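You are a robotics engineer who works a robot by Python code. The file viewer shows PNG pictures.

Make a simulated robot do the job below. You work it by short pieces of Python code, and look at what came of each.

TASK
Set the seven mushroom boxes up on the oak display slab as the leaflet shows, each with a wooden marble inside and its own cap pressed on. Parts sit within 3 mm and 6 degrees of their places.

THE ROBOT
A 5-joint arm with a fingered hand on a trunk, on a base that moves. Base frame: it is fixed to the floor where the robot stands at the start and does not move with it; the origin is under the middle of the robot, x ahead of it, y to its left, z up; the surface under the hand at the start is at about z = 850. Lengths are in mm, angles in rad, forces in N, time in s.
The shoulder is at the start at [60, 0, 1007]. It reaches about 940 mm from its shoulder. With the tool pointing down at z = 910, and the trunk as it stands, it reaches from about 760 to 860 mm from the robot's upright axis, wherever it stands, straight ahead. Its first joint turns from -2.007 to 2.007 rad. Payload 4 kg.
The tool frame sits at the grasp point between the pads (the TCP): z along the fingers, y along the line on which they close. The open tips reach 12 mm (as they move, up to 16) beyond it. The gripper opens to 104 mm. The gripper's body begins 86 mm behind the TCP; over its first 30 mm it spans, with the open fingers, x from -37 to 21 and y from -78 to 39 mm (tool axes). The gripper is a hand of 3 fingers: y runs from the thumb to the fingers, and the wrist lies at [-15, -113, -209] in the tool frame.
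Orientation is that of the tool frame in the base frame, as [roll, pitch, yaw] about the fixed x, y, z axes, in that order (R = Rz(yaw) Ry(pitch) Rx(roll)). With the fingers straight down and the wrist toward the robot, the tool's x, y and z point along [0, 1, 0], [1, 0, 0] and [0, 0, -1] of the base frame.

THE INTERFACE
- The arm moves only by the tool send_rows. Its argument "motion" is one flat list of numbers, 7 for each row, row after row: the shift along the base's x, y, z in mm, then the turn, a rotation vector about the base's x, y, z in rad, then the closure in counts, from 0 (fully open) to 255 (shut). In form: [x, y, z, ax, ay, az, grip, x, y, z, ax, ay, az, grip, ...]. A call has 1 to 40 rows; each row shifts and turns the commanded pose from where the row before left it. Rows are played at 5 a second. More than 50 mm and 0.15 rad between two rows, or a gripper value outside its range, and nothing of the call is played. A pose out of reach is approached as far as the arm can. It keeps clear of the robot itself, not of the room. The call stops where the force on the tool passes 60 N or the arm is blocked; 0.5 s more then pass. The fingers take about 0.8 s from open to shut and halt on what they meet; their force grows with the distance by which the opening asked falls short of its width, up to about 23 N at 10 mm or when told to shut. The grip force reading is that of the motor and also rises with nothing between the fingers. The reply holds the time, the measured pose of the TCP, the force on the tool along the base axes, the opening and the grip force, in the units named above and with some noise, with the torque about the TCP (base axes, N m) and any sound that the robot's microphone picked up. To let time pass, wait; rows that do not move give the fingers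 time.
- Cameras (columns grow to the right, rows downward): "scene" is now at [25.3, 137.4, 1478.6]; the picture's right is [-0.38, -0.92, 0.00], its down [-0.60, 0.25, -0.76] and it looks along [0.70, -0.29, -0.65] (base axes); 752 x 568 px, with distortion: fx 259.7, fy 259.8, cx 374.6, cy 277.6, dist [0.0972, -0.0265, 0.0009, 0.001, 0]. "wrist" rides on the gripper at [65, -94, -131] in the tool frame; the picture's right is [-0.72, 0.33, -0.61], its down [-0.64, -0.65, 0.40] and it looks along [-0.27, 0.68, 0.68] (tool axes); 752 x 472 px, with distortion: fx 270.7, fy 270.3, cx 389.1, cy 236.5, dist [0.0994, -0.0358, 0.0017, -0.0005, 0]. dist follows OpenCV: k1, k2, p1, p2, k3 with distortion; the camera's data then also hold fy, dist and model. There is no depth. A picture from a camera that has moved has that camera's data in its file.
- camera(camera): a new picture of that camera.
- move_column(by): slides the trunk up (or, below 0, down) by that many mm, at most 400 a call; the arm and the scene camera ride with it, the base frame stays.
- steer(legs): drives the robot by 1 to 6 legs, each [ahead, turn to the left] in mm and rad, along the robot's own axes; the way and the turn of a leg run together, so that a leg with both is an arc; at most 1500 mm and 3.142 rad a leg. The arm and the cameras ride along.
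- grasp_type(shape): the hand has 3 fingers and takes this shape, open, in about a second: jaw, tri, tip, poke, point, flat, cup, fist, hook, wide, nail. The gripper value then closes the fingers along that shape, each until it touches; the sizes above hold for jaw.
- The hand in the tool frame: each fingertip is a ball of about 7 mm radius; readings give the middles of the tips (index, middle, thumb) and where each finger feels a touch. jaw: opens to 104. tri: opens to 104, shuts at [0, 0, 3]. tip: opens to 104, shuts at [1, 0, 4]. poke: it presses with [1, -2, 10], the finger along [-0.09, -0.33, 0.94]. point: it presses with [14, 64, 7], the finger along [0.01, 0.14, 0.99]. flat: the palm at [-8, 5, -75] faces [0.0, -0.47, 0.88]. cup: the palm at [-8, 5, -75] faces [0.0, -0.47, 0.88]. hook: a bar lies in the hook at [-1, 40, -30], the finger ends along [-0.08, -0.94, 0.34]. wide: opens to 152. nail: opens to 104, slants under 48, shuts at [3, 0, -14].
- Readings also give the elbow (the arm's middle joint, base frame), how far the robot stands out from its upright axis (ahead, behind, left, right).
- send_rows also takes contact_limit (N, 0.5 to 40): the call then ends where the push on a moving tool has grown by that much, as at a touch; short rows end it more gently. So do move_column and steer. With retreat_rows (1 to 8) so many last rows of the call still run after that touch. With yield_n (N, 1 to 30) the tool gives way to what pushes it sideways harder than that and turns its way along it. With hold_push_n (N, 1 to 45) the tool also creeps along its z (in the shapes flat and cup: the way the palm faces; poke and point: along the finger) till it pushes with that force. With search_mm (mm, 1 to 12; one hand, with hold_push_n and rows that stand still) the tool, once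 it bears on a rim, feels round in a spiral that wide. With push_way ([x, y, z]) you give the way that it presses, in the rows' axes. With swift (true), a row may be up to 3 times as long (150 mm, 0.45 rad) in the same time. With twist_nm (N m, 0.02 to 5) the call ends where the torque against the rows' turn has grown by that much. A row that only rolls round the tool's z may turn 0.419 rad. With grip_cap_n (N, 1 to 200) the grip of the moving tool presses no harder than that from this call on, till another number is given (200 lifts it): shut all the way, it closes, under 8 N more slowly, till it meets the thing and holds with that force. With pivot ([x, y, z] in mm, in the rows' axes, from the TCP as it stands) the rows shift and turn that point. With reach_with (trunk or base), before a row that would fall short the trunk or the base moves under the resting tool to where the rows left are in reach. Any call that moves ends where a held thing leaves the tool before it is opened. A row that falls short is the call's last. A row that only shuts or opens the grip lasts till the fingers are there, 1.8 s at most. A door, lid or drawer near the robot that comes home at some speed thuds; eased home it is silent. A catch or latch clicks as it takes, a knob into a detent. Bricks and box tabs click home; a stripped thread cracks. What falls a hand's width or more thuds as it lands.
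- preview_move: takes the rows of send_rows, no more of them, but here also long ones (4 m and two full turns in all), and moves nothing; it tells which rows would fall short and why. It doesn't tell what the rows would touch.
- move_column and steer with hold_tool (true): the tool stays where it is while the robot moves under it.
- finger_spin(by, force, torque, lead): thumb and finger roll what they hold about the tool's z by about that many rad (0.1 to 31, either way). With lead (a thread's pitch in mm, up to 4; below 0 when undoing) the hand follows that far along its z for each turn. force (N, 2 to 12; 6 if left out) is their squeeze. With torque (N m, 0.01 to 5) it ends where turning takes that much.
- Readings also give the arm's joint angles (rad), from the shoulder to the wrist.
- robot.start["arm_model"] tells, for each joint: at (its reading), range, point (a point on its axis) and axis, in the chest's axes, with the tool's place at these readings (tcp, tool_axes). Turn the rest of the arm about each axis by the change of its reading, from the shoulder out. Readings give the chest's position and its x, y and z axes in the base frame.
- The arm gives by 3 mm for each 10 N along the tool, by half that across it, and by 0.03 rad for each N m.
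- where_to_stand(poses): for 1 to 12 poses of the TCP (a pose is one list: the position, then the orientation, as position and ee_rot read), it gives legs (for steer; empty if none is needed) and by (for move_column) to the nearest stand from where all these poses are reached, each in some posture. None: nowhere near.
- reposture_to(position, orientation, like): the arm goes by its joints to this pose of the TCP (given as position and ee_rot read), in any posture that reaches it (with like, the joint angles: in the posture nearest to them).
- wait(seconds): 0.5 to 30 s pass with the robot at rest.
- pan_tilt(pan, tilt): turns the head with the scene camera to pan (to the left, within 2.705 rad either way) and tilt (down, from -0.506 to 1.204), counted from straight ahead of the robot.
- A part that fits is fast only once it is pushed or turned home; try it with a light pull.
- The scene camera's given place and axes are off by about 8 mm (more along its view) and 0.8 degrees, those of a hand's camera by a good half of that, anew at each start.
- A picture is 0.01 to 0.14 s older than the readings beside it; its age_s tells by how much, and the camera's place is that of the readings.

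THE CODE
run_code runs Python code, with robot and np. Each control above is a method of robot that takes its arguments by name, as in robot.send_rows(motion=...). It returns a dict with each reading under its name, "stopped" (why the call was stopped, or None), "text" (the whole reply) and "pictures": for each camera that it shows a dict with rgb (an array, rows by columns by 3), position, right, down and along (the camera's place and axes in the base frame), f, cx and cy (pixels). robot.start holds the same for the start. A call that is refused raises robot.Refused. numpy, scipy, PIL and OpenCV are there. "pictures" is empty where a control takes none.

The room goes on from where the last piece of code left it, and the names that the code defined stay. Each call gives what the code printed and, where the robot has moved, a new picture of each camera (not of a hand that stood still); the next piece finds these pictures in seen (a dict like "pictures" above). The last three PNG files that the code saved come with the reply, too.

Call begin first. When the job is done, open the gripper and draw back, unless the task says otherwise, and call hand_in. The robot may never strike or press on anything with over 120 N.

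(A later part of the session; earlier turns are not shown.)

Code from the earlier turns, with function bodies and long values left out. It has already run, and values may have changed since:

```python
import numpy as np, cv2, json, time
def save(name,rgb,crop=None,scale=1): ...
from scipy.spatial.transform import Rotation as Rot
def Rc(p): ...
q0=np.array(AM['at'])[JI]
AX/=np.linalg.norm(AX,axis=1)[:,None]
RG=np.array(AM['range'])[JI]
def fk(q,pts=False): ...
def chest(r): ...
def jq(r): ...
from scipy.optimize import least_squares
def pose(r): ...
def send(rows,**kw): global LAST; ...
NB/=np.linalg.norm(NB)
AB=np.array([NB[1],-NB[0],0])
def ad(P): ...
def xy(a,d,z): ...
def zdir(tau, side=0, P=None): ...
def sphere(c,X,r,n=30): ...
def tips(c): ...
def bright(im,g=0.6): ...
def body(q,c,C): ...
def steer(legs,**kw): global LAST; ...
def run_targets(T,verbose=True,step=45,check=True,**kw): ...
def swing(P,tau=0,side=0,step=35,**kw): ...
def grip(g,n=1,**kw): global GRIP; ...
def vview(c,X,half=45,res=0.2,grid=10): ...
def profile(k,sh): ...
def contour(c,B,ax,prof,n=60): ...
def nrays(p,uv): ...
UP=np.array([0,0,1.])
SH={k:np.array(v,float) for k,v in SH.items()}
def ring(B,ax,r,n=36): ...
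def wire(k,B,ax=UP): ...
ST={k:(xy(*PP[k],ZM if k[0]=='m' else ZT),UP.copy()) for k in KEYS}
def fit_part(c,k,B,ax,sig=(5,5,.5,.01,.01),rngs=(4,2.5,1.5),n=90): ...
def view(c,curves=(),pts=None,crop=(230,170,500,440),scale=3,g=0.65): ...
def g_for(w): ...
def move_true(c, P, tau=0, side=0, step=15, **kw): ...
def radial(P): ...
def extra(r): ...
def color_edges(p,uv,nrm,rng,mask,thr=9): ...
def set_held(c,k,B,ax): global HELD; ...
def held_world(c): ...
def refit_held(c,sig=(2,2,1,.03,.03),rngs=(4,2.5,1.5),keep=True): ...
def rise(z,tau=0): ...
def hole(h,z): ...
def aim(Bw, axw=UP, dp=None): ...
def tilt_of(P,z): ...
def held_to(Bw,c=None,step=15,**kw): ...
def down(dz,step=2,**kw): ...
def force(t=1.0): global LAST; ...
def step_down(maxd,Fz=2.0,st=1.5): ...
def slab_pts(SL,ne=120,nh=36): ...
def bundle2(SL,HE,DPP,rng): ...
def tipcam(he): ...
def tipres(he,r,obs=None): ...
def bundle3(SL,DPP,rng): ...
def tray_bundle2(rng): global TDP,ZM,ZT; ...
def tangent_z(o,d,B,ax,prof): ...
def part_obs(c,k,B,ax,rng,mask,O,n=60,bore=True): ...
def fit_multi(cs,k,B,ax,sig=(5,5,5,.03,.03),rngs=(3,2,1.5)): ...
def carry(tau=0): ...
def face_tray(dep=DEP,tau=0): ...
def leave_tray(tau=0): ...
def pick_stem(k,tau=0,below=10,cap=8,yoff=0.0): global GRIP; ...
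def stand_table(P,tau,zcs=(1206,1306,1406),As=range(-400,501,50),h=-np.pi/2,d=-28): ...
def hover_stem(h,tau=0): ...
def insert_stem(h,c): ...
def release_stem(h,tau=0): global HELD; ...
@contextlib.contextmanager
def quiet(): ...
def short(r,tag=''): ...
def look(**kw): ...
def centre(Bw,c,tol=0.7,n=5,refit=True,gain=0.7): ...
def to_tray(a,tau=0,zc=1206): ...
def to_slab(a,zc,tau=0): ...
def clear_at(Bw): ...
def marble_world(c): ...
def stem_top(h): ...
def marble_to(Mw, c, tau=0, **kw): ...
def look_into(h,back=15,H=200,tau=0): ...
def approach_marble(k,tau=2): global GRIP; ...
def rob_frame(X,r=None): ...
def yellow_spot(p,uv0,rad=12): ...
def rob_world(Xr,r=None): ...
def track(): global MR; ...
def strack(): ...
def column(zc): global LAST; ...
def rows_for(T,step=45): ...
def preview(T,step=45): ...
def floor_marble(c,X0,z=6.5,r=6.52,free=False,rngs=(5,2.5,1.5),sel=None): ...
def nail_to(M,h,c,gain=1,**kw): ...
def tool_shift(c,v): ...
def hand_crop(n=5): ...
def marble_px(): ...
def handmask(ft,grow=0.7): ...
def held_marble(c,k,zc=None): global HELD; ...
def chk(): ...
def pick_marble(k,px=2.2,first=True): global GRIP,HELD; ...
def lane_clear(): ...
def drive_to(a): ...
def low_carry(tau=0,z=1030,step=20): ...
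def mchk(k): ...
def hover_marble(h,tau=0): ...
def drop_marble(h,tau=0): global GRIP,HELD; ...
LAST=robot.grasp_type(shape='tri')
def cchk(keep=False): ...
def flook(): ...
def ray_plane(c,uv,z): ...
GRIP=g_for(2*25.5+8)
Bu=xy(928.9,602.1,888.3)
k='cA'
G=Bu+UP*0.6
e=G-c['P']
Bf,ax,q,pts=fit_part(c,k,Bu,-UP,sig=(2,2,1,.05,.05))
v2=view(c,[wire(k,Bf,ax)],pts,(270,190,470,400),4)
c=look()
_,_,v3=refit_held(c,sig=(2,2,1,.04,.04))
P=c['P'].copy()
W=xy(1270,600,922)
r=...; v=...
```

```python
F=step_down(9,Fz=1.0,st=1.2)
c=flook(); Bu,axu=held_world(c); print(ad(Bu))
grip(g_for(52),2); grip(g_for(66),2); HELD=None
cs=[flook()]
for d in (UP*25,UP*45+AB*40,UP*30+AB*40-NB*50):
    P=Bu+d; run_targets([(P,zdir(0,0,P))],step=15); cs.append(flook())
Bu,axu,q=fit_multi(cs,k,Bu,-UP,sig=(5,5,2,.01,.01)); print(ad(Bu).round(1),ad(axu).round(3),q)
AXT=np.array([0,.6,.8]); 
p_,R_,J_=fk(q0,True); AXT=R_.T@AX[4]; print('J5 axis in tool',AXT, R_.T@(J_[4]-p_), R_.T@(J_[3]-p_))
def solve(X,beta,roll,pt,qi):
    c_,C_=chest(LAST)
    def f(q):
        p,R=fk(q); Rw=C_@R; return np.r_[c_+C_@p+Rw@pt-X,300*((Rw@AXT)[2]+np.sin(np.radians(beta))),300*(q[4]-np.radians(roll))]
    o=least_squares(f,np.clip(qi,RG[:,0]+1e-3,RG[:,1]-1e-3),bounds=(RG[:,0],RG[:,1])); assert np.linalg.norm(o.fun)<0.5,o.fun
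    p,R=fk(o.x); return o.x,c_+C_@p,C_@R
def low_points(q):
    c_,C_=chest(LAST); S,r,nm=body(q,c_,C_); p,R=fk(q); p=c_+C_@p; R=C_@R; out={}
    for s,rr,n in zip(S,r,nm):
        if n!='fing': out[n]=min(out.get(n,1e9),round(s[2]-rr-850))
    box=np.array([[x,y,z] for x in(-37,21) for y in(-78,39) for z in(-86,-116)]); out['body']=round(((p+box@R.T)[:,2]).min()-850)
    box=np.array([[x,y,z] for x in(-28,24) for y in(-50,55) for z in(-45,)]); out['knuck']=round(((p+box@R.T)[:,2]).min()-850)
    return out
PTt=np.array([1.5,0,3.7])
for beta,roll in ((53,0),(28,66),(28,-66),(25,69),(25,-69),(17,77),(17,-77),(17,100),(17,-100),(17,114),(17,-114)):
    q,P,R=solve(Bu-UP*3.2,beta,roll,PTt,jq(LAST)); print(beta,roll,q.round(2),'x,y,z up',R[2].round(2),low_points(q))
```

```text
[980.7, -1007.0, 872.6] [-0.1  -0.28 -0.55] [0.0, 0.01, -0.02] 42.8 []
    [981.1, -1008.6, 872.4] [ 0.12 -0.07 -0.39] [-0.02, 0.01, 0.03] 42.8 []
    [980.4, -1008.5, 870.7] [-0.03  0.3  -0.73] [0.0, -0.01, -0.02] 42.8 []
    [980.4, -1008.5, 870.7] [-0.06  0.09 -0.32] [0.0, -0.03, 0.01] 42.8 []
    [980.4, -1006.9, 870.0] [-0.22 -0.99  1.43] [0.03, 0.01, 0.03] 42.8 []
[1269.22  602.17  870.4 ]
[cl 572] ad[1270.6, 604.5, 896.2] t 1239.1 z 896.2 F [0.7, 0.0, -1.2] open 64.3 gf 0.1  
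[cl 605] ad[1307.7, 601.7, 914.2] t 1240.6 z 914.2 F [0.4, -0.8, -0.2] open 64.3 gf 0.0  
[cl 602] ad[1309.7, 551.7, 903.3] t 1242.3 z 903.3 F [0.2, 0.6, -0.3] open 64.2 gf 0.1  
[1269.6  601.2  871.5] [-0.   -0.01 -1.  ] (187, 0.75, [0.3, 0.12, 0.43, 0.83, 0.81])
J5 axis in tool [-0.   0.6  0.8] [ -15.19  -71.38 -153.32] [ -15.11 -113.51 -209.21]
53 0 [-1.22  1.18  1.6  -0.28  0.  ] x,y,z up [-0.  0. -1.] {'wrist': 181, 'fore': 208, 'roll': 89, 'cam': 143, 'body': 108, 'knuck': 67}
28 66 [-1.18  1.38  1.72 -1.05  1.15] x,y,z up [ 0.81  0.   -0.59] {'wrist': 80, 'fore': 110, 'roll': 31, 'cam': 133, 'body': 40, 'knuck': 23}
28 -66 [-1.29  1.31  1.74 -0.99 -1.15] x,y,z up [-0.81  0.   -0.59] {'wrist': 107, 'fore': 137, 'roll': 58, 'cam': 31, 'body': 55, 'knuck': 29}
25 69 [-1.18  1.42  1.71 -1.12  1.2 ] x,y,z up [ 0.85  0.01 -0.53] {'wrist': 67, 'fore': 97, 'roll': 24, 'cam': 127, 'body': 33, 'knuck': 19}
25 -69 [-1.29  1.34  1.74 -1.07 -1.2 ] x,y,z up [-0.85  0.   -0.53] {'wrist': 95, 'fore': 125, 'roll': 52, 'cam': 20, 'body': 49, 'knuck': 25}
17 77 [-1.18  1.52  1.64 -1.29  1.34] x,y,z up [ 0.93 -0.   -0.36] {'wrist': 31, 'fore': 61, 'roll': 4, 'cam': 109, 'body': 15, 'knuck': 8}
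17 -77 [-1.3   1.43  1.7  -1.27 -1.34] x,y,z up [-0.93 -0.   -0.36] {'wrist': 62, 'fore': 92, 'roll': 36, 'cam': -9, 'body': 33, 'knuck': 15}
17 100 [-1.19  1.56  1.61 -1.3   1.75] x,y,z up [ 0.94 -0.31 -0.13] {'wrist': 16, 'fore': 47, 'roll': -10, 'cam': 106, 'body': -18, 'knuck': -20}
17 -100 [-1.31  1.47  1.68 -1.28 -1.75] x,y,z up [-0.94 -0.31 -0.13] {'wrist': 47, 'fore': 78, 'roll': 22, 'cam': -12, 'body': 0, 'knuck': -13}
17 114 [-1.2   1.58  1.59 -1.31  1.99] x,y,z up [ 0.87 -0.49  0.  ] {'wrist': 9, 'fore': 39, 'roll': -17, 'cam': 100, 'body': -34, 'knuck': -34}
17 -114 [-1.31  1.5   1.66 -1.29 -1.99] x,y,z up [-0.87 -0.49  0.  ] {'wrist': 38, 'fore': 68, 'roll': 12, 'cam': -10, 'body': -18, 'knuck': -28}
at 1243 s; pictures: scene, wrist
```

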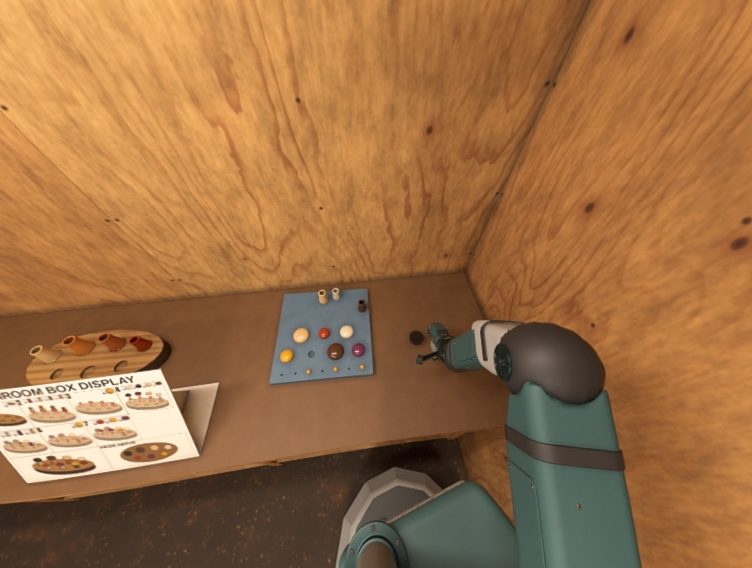

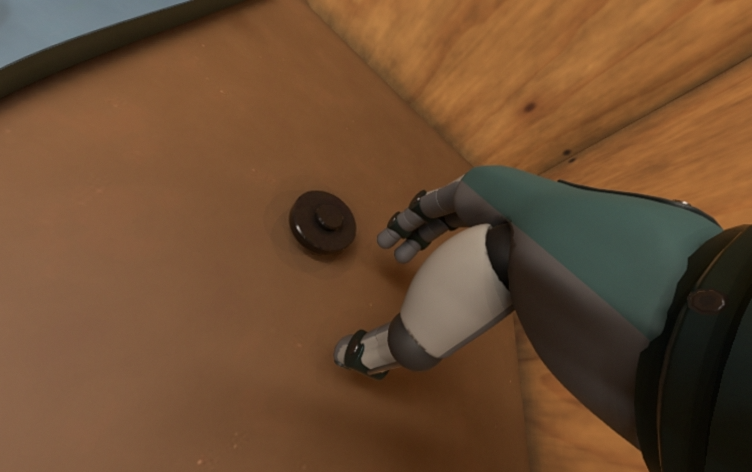

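```python
Bu=xy(1269.5,601.6,870.7)
X=Bu-UP*3.2
def rollh(beta): return np.degrees(np.arccos(0.75*np.tan(np.radians(beta))))
for b1 in (26,28):
    q1,P1,R1=solve(X,b1,-rollh(b1),PTt,jq(LAST)); axt=R1.T@(-UP); print('pick',b1,low_points(q1))
    for b2 in (18,21,24,27):
        for r2 in (70,80,90,100):
            q,P,R=solve(X+UP*5,b2,r2,PTt,jq(LAST)); a=R@axt; tl=np.degrees(np.arccos(a[2])); hz=25.5*np.sin(np.radians(tl))+3.2*np.cos(np.radians(tl))
            q,P,R=solve(X*[1,1,0]+UP*(851+hz),b2,r2,PTt,q); lp=low_points(q)
            print('   ',b2,r2,'tilt %.0f'%tl,'h %.0f'%hz,min(lp.values()),min(lp,key=lp.get))
```

```text
pick 26 {'wrist': 98, 'fore': 128, 'roll': 53, 'cam': 23, 'body': 50, 'knuck': 25}
    18 70 tilt 60 h 24 16 knuck
    18 80 tilt 54 h 22 9 roll
    18 90 tilt 49 h 21 -4 knuck
    18 100 tilt 45 h 20 -17 knuck
    21 70 tilt 62 h 24 20 knuck
    21 80 tilt 56 h 23 11 knuck
    21 90 tilt 51 h 22 -3 knuck
    21 100 tilt 48 h 21 -15 knuck
    24 70 tilt 64 h 24 25 knuck
    24 80 tilt 59 h 23 12 knuck
    24 90 tilt 54 h 23 -1 knuck
    24 100 tilt 51 h 22 -13 knuck
    27 70 tilt 66 h 25 26 knuck
    27 80 tilt 61 h 24 13 knuck
    27 90 tilt 57 h 23 0 knuck
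    27 100 tilt 54 h 23 -11 knuck
pick 28 {'wrist': 106, 'fore': 136, 'roll': 57, 'cam': 30, 'body': 54, 'knuck': 28}
    18 70 tilt 62 h 24 17 knuck
    18 80 tilt 56 h 23 10 roll
    18 90 tilt 51 h 22 -3 knuck
    18 100 tilt 48 h 21 -16 knuck
    21 70 tilt 65 h 24 21 knuck
    21 80 tilt 59 h 23 11 knuck
    21 90 tilt 54 h 23 -2 knuck
    21 100 tilt 51 h 22 -14 knuck
    24 70 tilt 67 h 25 25 knuck
    24 80 tilt 61 h 24 12 knuck
    24 90 tilt 57 h 23 -1 knuck
    24 100 tilt 54 h 22 -12 knuck
    27 70 tilt 69 h 25 26 knuck
    27 80 tilt 64 h 24 13 knuck
    27 90 tilt 59 h 24 1 knuck
    27 100 tilt 57 h 23 -11 knuck
at 1243 s; pictures: none, as the robot has not moved
```

```python
def state(pt):
    P,R=pose(LAST); return P+R@pt,np.degrees(-np.arcsin((R@AXT)[2])),np.degrees(jq(LAST)[4])
def go(targets,pt=PTt,step=12,astep=6,minlow=10,**kw):
    X0,b0,r0=state(pt); q=jq(LAST); q,Pp,Rp=solve(X0,b0,r0,pt,q); rows=[]; ml=(1e9,'')
    for X,b,r in targets:
        n=int(max(1,np.ceil(np.linalg.norm(X-X0)/step),np.ceil(abs(b-b0)/astep*1.5),np.ceil(abs(r-r0)/astep)))
        for i in range(1,n+1):
            f=i/n; q,P,R=solve(X0+(X-X0)*f,b0+(b-b0)*f,r0+(r-r0)*f,pt,q); lp=low_points(q); ml=min(ml,(min(lp.values()),min(lp,key=lp.get)))
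            rv=Rot.from_matrix(R@Rp.T).as_rotvec(); assert np.linalg.norm(rv)<0.148,rv
            rows.append(list(P-Pp)+list(rv)+[GRIP]); Pp,Rp=P,R
        X0,b0,r0=X,b,r
    assert ml[0]>=minlow,ml
    r=send(rows,**kw); s=state(pt); short(r,f'{ml} at {ad(s[0]).round(1).tolist()} b {s[1]:.1f} r {s[2]:.1f} yup {pose(LAST)[1][2,1]:.3f}'); return r
swing(X+UP*110,0,step=20)
LAST=robot.grasp_type(shape='tip'); GRIP=0; grip(g_for(66),3); print(LAST['opening'],LAST['fingertips'])
go([(X+UP*70,26,-rollh(26))])
go([(X+UP*35,26,-rollh(26))])
c=flook(); Bf,ax,q,pts=fit_part(c,k,Bu,-UP,sig=(6,6,4,.01,.01),rngs=(7,4,2.5,1.5)); print(ad(Bf-Bu).round(1),q)
save('a.png',view(c,[wire(k,Bf,ax),wire(k,Bu,-UP)],pts,(270,170,500,400),4))
```

```text
[cl 570] ad[1269.0, 600.2, 976.1] t 1244.3 z 976.1 F [-0.6, -0.9, -0.3] open 64.2 gf 0.0  
64.4 [[-0.4, 39.2, 4.2], [-9.0, -4.1, -46.6], [0.2, -40.3, 2.9]]
(93, 'cam') at [1269.6, 600.3, 937.4] b 25.8 r -68.5 yup 0.001 t 1249.5 z 940.7 F [-0.7, 0.5, -0.4] open 64.4 gf 0.1  
(58, 'cam') at [1269.8, 605.5, 902.4] b 25.8 r -68.4 yup 0.002 t 1250.5 z 905.7 F [-0.2, 0.2, -0.4] open 64.4 gf 0.0  
[-1.1 -0.3  1.8] (71, 0.52)
at 1251 s; pictures: scene, wrist, a.png
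```

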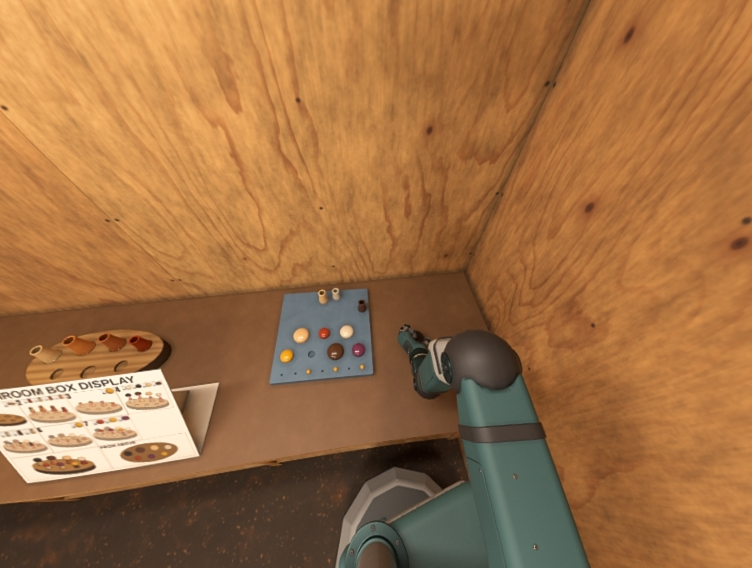

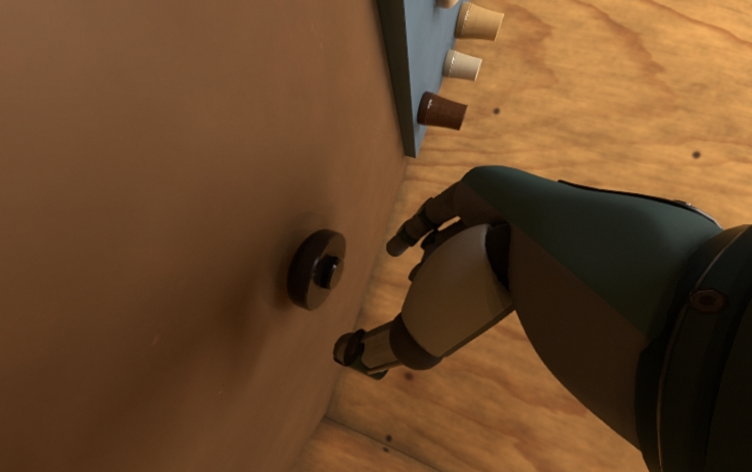

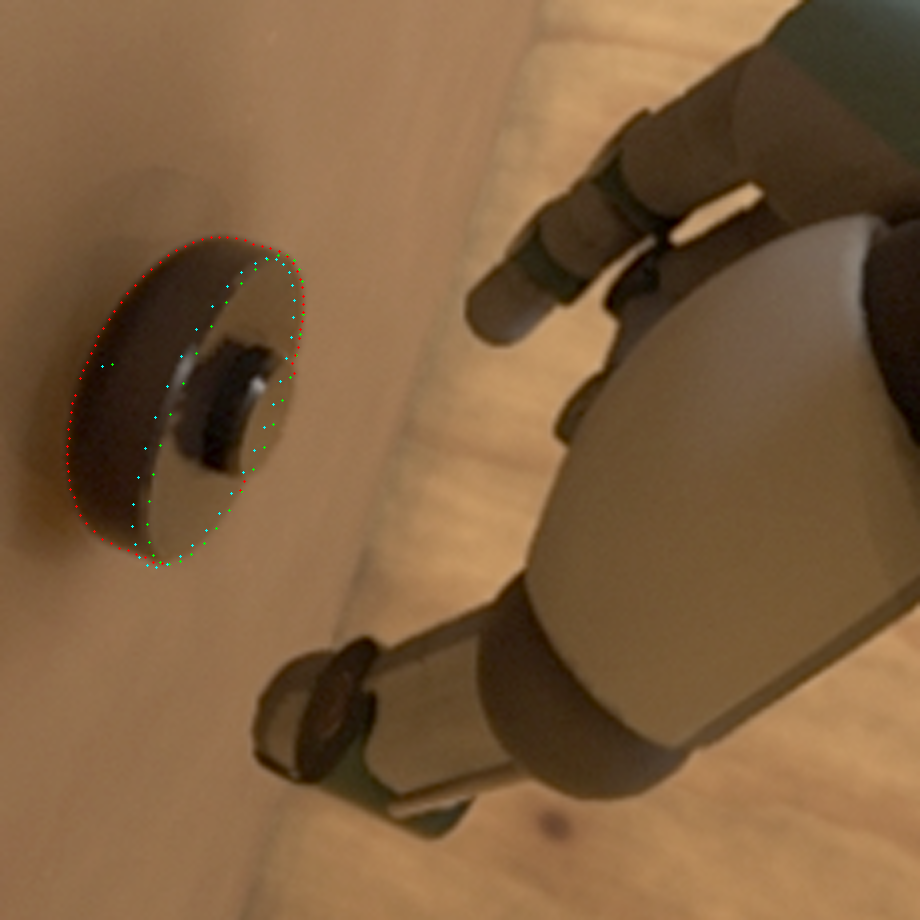

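```python
PTt=np.array([0,-0.5,3.5]); Bu=xy(1268.6,601.4,871.7); X=Bu-UP*3.3
go([(X+UP*12,26,-rollh(26))],step=8,contact_limit=3)
c=flook(); Bf,ax,q,pts=fit_part(c,k,Bu,-UP,sig=(3,3,3,.01,.01),rngs=(4,2.5,1.5)); print(ad(Bf-Bu).round(1),q)
v1=view(c,[wire(k,Bf,ax),wire(k,Bu,-UP)],pts,(300,200,450,380),5)
go([(X,26,-rollh(26))],step=4,contact_limit=3)
c=flook(); Bf,ax,q,pts=fit_part(c,k,Bu,-UP,sig=(3,3,3,.01,.01),rngs=(4,2.5,1.5)); print(ad(Bf-Bu).round(1),q,[ad(t-Bu).round(1) for t in tips(c)],LAST['mean force'],extra(LAST))
v2=view(c,[wire(k,Bf,ax),wire(k,Bu,-UP),np.vstack([sphere(c,t,7) for t in tips(c)[::2]])],pts,(300,200,450,380),5)
save('a.png',np.hstack([v1,v2]))
```

```text
(36, 'cam') at [1269.2, 600.9, 881.1] b 26.1 r -68.6 yup -0.004 t 1252.3 z 884.4 F [-0.9, -0.3, 0.2] open 64.4 gf 0.0  
[-0.1 -1.   1.2] (68, 0.53)
(24, 'cam') at [1268.5, 600.4, 868.7] b 26.2 r -68.6 yup -0.004 t 1254.0 z 872.0 F [-0.4, 0.6, -0.1] open 64.4 gf 0.1  
[-0.7 -6.6  2.2] (61, 0.89) [array([-27.7,  26.8,  -1.8]), array([-22.3, -30.3,  33.4]), array([ 29. , -28.9,  -1.3])] [0.21, 0.01, -0.52] ['fingertips: [[-0.4, 39.2, 4.2], [-9.0, -4.1, -46.6], [0.2, -40.3, 2.9]]']
at 1254 s; pictures: scene, wrist, a.png
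```

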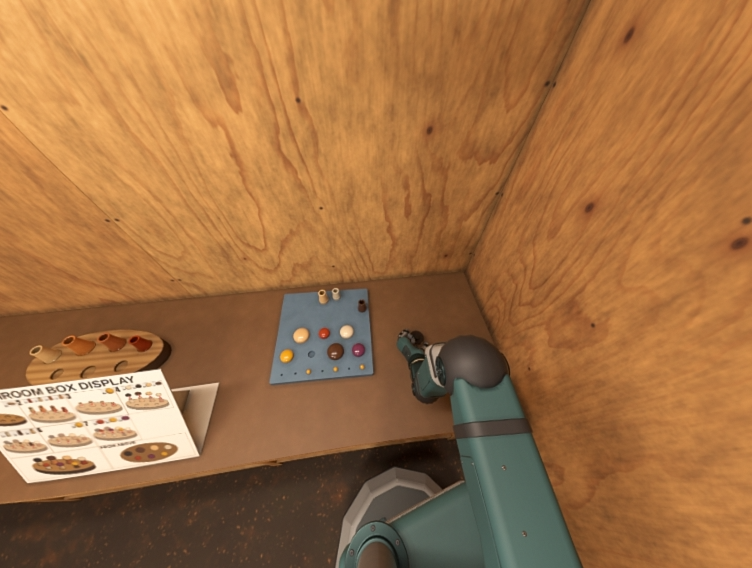

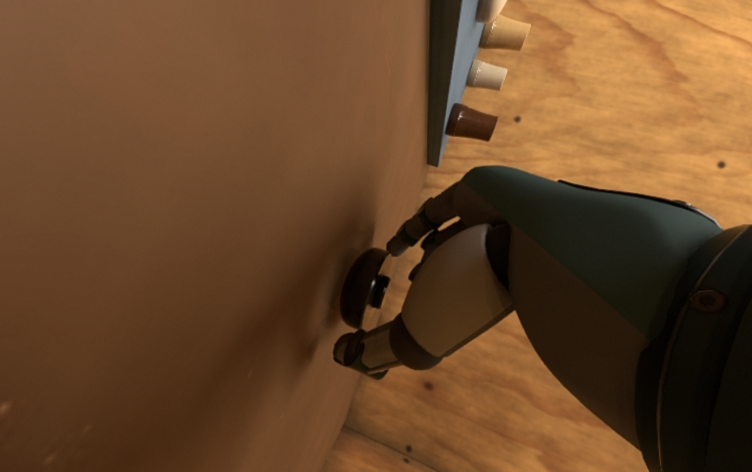

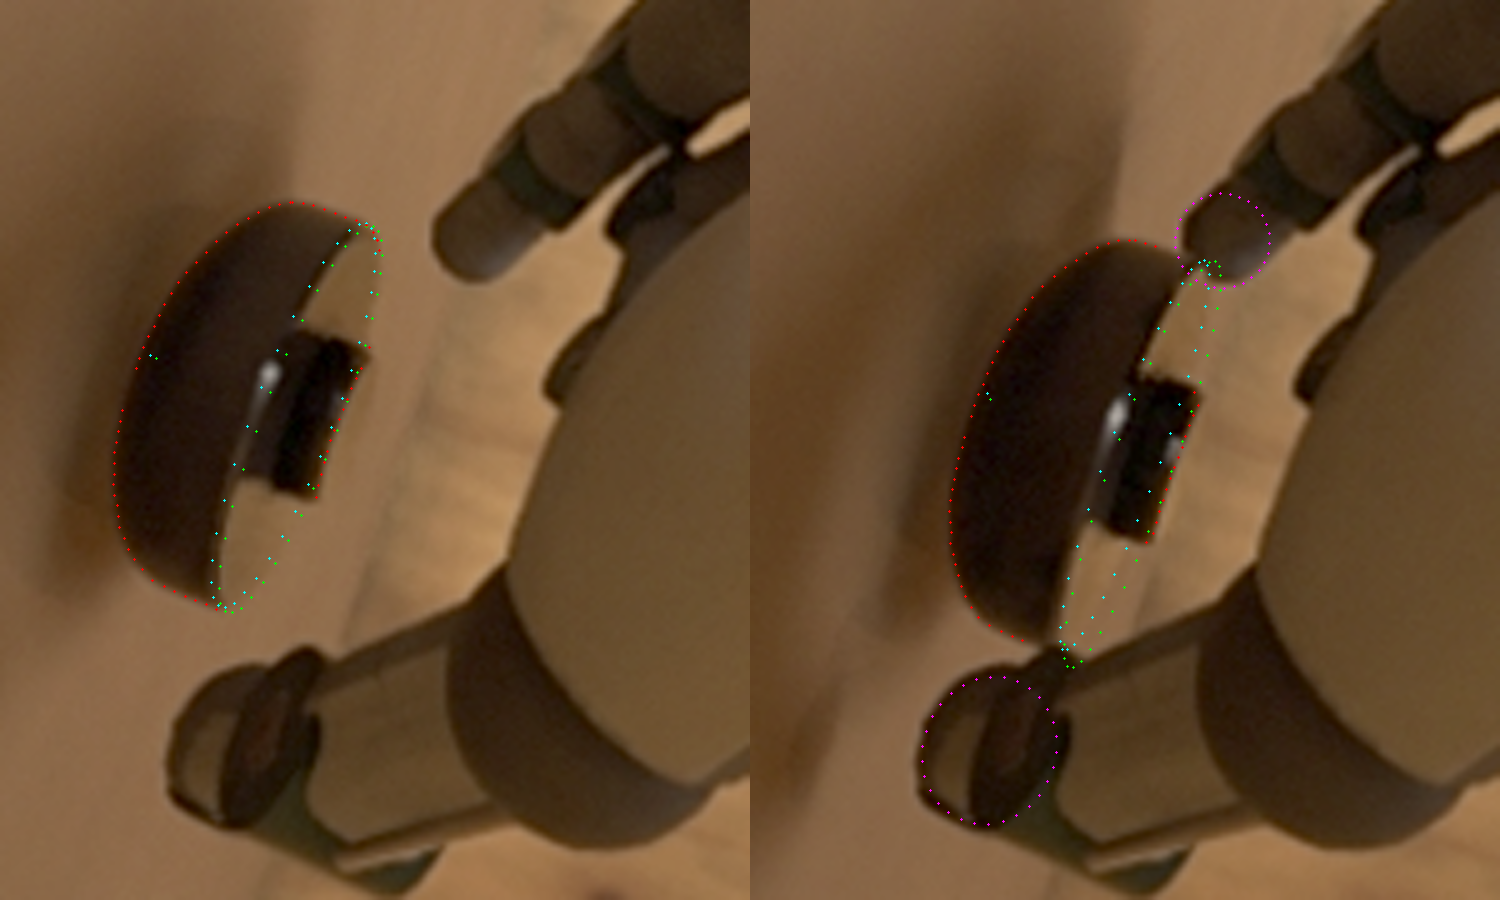

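```python
send([[0,0,-1.7,0,0,0,GRIP]]); c=flook(); print([ad(t-Bu).round(1) for t in tips(c)[::2]])
grip(g_for(56),2); c=flook(); print([ad(t-Bu).round(1) for t in tips(c)[::2]])
v1=view(c,[wire(k,Bu,-UP),np.vstack([sphere(c,t,7) for t in tips(c)[::2]])],None,(300,200,450,380),4)
zz=np.mean([(t-Bu)[2] for t in tips(c)[::2]])
if -4.6<zz<-2.2:
    r=grip(255,4,grip_cap_n=9); short(r); print(extra(r))
    c=flook(); print([ad(t-Bu).round(1) for t in tips(c)[::2]])
    v2=view(c,[wire(k,Bu,-UP),np.vstack([sphere(c,t,7) for t in tips(c)[::2]])],None,(300,200,450,380),4); set_held(c,k,Bu,-UP)
    send([[0,0,3,0,0,0,GRIP]]*3); c=flook(); print(LAST['opening'],LAST['grip_force'],extra(LAST))
    v3=view(c,[wire(k,*held_world(c))],None,(300,200,450,380),4)
    save('a.png',np.hstack([v1,v2,v3]))
```

```text
[array([-29.2,  26.5,  -5.4]), array([ 27.5, -29.2,  -5. ])]
[array([-26.3,  23.3,  -5.5]), array([ 24.2, -26.4,  -4.6])]
at 1257 s; pictures: scene, wrist
```

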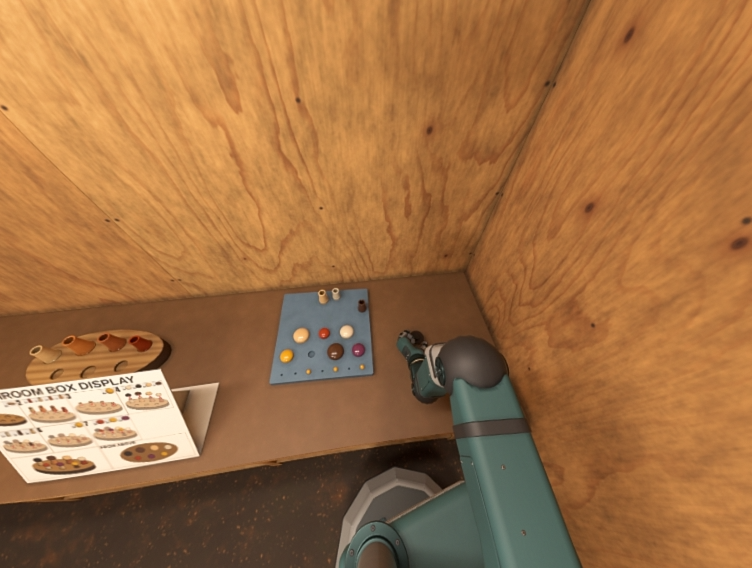

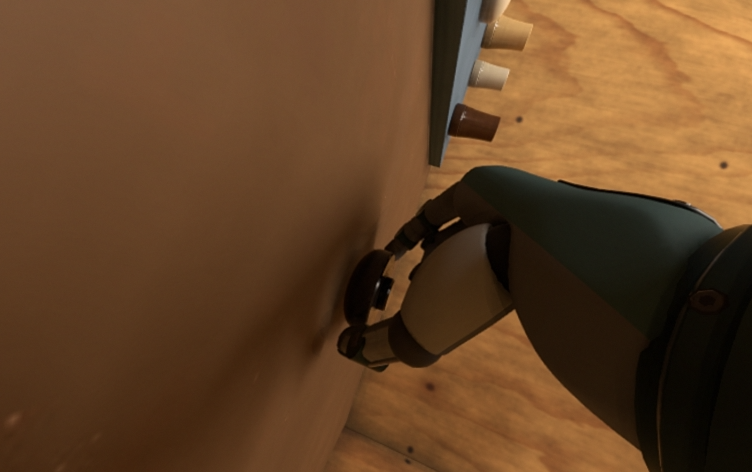

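```python
c=flook()
def hview(c,X,half=36,res=0.08):
    im,pj,el=vview(c,X,half,res); return np.ascontiguousarray(bright(im,0.5)),pj
im,pj=hview(c,Bu-UP*5)
def dots(im,pj,X,col):
    for u in pj(X): cv2.circle(im,(int(u[0]),int(u[1])),1,col,-1)
dots(im,pj,ring(Bu,-UP,25.47,80)[0],(0,255,0)); dots(im,pj,ring(Bu+UP*6,-UP,10.2,40)[0],(255,0,0))
ct=contour(c,Bu,-UP,profile(k,SH[k]),120)[0]; Xs=c['position']+nrays(c,ct)@Rc(c).T*150; dots(im,pj,Xs,(0,255,255))
for t in tips(c)[::2]: dots(im,pj,sphere(c,t,7),(255,0,255)); dots(im,pj,t,(255,255,0))
print([ad(t-Bu).round(1) for t in tips(c)[::2]]); save('a.png',im)
```

```text
[array([-26.3,  23.3,  -5.5]), array([ 24.2, -26.4,  -4.6])]
at 1258 s; pictures: scene, wrist, a.png
```

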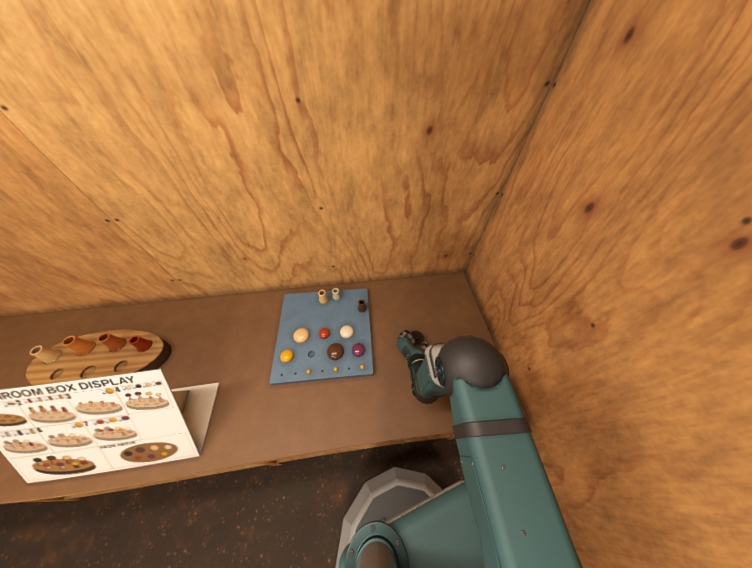

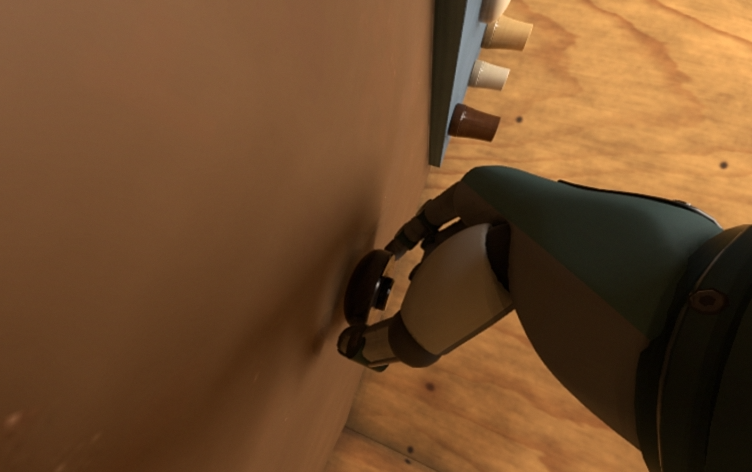

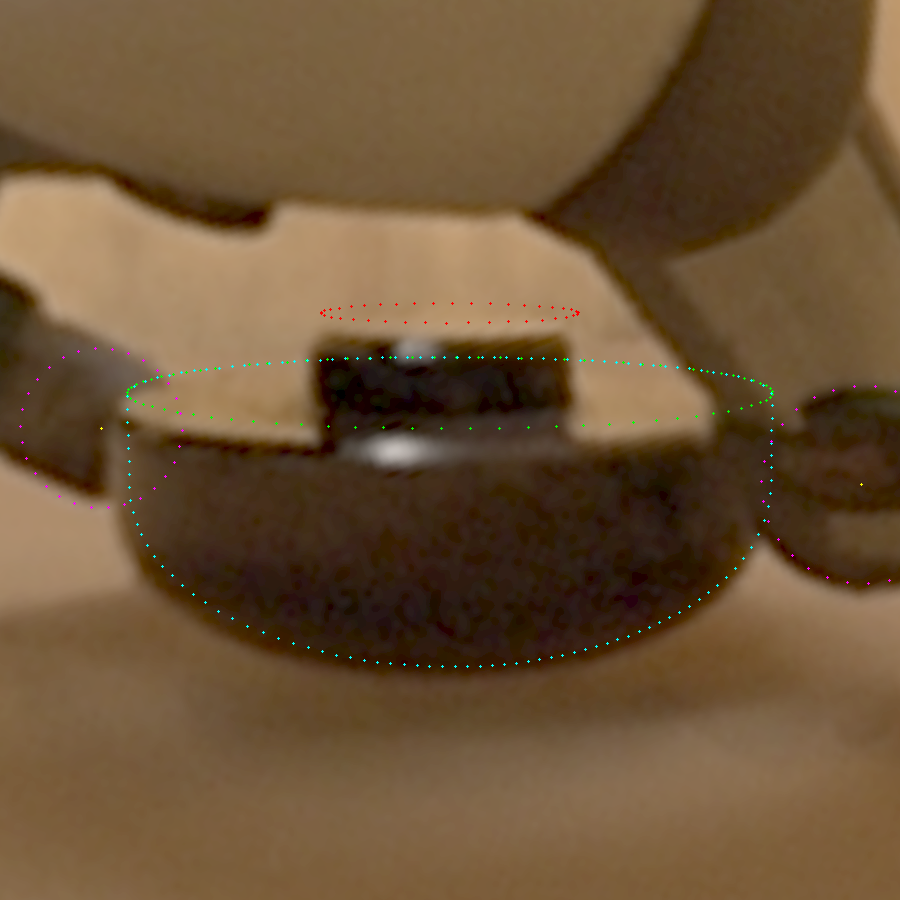

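```python
Bu=Bu-UP*1.9
SHo={kk:v.copy() for kk,v in SH.items()}
SH['cA']=np.array([25.47,5.6,13.97])
r=grip(255,4,grip_cap_n=9); short(r); print(extra(r))
c=flook(); print([ad(t-Bu).round(1) for t in tips(c)[::2]])
v2=view(c,[wire(k,Bu,-UP)],None,(300,200,450,380),4); set_held(c,k,Bu,-UP)
send([[0,0,3,0,0,0,GRIP]]*3); c=flook(); print(LAST['opening'],LAST['grip_force'],extra(LAST))
v3=view(c,[wire(k,*held_world(c))],None,(300,200,450,380),4)
save('a.png',np.hstack([v2,v3]))
```

```text
t 1259.5 z 868.3 F [-0.15, 0.01, 0.23] open 45.2 gf 9.5  
['fingertips: [[-0.1, 28.8, 3.6], [-9.0, -3.9, -56.5], [0.7, -30.8, 3.0]]', 'touch: [[-0.3, 25.1, 4.1], -, [1.4, -24.7, 3.6]]', "joints allow a turn about the tool's z of: [0.0, 0.0]"]
[array([-22.1,  18.8,  -3.5]), array([ 20.5, -22.9,  -3.7])]
  held cA [-3.8 -0.2  3. ] [0.83 0.   0.55]
45.2 8.7 ['fingertips: [[-0.1, 28.8, 3.6], [-9.5, -3.1, -58.9], [0.7, -30.8, 3.0]]', 'touch: [[-0.4, 25.2, 3.7], -, [0.9, -24.9, 2.6]]']
at 1261 s; pictures: scene, wrist, a.png
```

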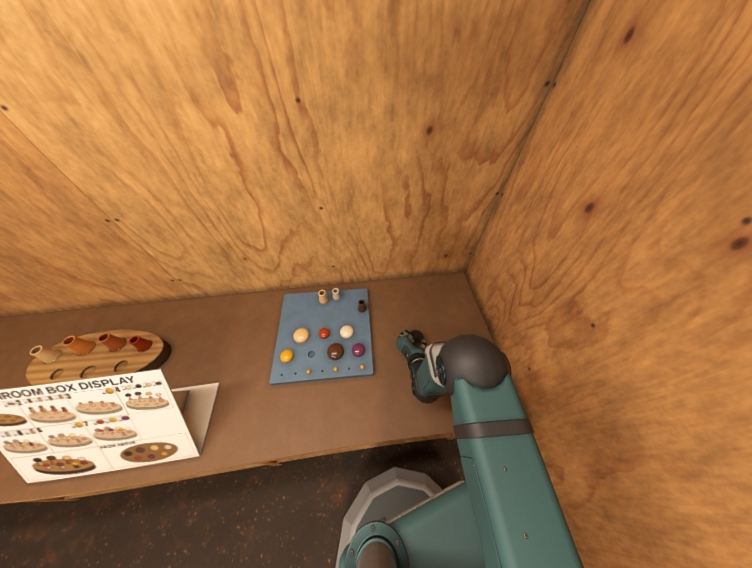

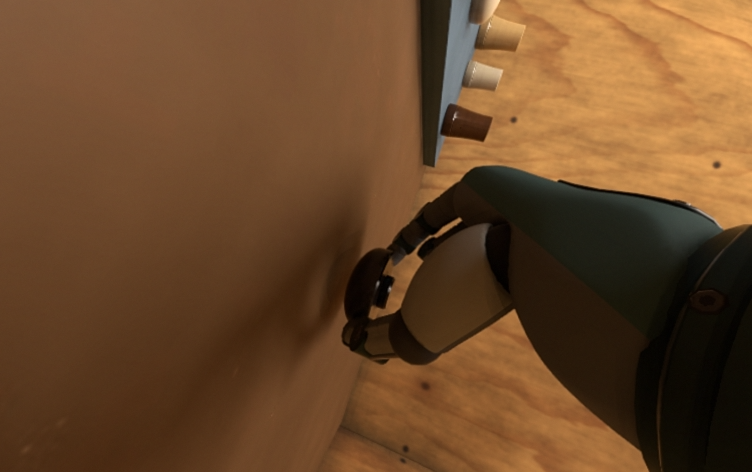

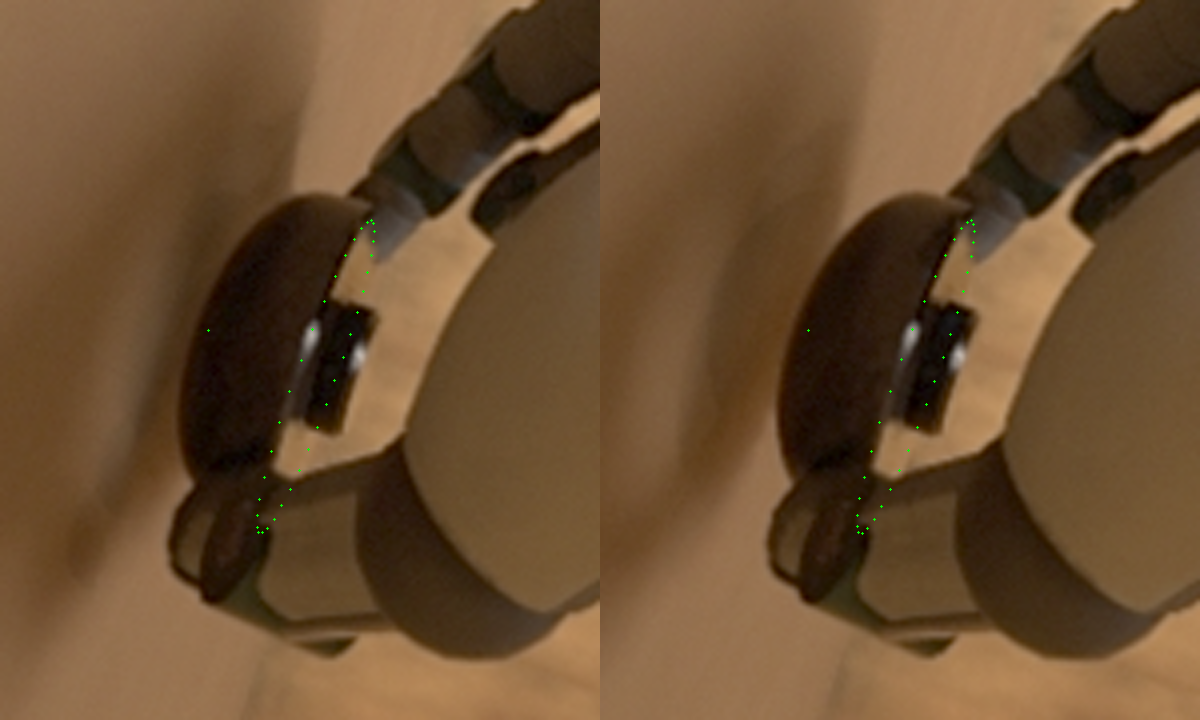

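```python
def br(th):
    b=np.degrees(np.arcsin(0.8*np.sin(np.radians(th)))); r=np.degrees(np.arccos(min(1,0.75*np.tan(np.radians(b))))); return b,(-r if th<90 else r)
Xh=state(PTt)[0]; Xh[2]=883
go([(Xh,)+br(th) for th in (34,)],step=4)
r=go([(Xh,)+br(th) for th in range(40,91,5)]); assert not r['stopped']
c=flook(); v1=view(c,[wire(k,*held_world(c))],None,(300,200,450,380),4); print(LAST['opening'],extra(LAST))
r=go([(Xh,)+br(th) for th in list(range(95,151,5))+[153]])
c=flook(); v2=view(c,[wire(k,*held_world(c))],None,(300,200,450,380),4); print(LAST['opening'],extra(LAST))
B_,a_=held_world(c); print(ad(B_),ad(a_))
save('a.png',np.hstack([v1,v2]))
```

```text
(33, 'cam') at [1268.3, 599.3, 884.7] b 26.6 r -68.1 yup -0.004 t 1262.4 z 888.0 F [-0.2, 1.4, -0.4] open 45.2 gf 9.1  
(45, 'knuck') at [1267.2, 601.6, 882.4] b 52.8 r 0.1 yup 0.004 t 1266.4 z 886.1 F [0.2, -0.5, -0.6] open 45.2 gf 9.0  
45.2 ['fingertips: [[-0.1, 28.8, 3.6], [-9.5, -3.1, -58.9], [0.7, -30.8, 3.0]]', 'touch: [[-0.5, 24.7, 3.6], -, [0.4, -25.2, 3.2]]']
(29, 'knuck') at [1268.3, 603.3, 882.9] b 21.4 r 72.9 yup -0.002 t 1271.1 z 883.2 F [0.3, 0.3, -0.4] open 44.0 gf 8.5  
44.0 ['fingertips: [[-0.1, 28.8, 3.6], [-9.5, -3.1, -58.9], [0.7, -30.8, 3.0]]', 'touch: [[-0.3, 24.1, 4.2], -, [0.0, -25.6, 3.1]]']
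[1269.86  600.69  878.36] [-0.46  0.74  0.49]
at 1272 s; pictures: scene, wrist, a.png
```

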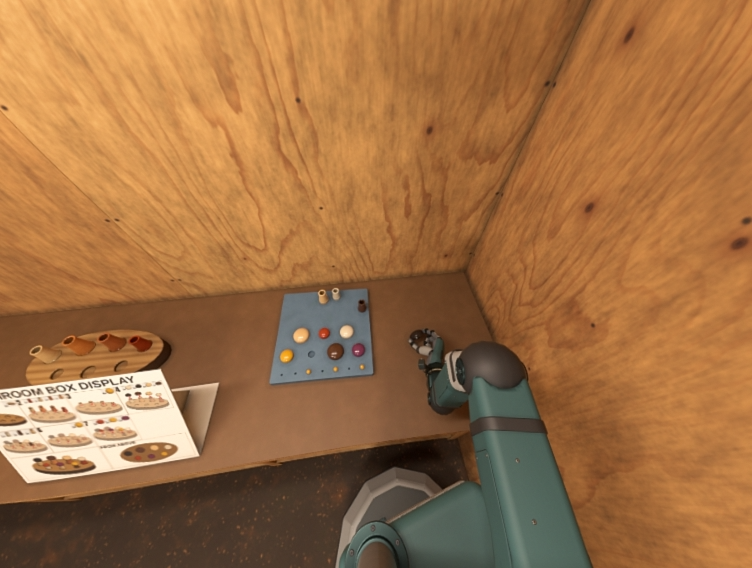

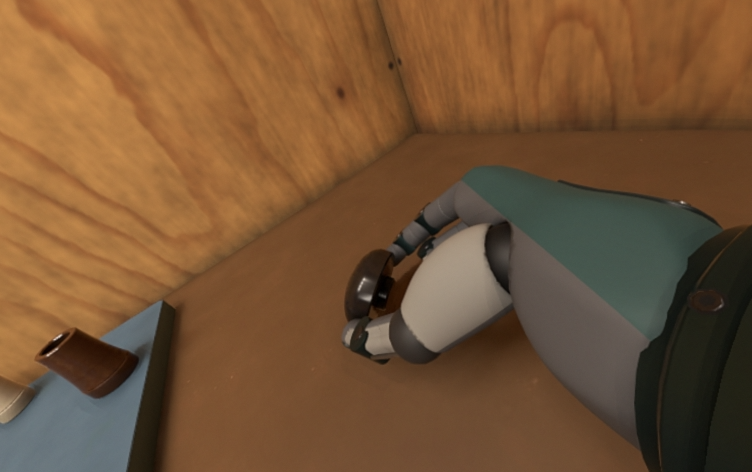

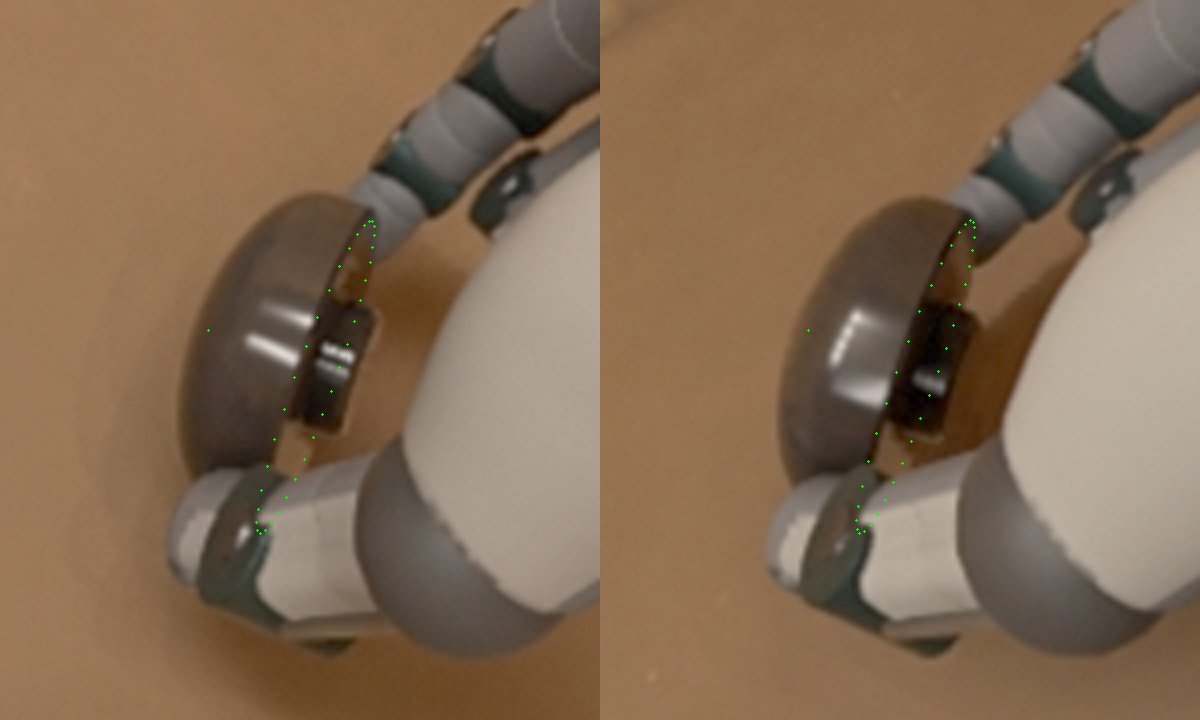

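```python
F=step_down(9,Fz=0.7,st=1.3)
c=flook(); B_,a_=held_world(c); e=a_*[1,1,0]; e/=np.linalg.norm(e); print(ad(B_),low_points(jq(LAST)))
el=np.radians(69)
for i in range(5):
    el2=el-np.radians(5); d=-e*25.7*(np.cos(el2)-np.cos(el))+UP*25.7*(np.sin(el2)-np.sin(el)); el=el2
    send([list(d)+[0,0,0,GRIP]]); F=force(0.5); print(LAST['position'],F,LAST['opening'],LAST['stopped'])
    if np.linalg.norm(F)>5: break
c=flook(); print(low_points(jq(LAST)),extra(LAST)); save('a.png',view(c,[wire(k,*held_world(c))],None,(300,200,450,380),5))
```

```text
[978.8, -1008.1, 882.6] [-0.16 -0.4  -0.28] [0.01, -0.03, 0.0] 44.0 []
    [979.9, -1008.2, 881.4] [ 0.39  0.11 -0.66] [0.04, 0.01, 0.02] 44.0 []
    [978.2, -1007.9, 879.7] [-0.24 -0.03 -0.35] [-0.01, -0.03, 0.05] 44.0 []
    [978.8, -1007.9, 878.3] [-0.49  0.24 -0.69] [0.01, -0.02, 0.0] 44.0 []
    [978.8, -1007.3, 876.8] [-0.16 -0.14 -0.32] [0.0, 0.01, 0.0] 44.0 []
    [978.6, -1006.7, 875.5] [ 0.25 -0.23  0.17] [0.04, 0.01, -0.01] 44.0 []
    [979.6, -1009.8, 874.3] [0.   0.24 0.28] [0.01, -0.01, -0.02] 44.0 []
[1272.05  600.26  869.55] {'wrist': 57, 'fore': 88, 'roll': 22, 'cam': 126, 'body': 32, 'knuck': 21}
[976.5, -1009.7, 873.8] [ 0.16 -0.37 -0.01] 44.0 None
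[975.9, -1011.1, 873.1] [0.04 0.   1.06] 43.0 None
[975.0, -1012.7, 873.0] [ 0.09 -0.13  2.04] 43.2 None
[974.0, -1014.1, 871.7] [0.14 0.08 1.73] 43.3 None
[972.4, -1014.2, 868.5] [ 0.13 -0.12  1.69] 43.3 None
{'wrist': 51, 'fore': 82, 'roll': 16, 'cam': 120, 'body': 26, 'knuck': 15} ['fingertips: [[1.0, 28.7, 4.0], [-9.5, -3.1, -58.9], [1.0, -29.8, 3.0]]', 'touch: [[1.1, 24.4, 3.8], -, [1.1, -25.3, 2.6]]']
at 1286 s; pictures: scene, wrist, a.png
```

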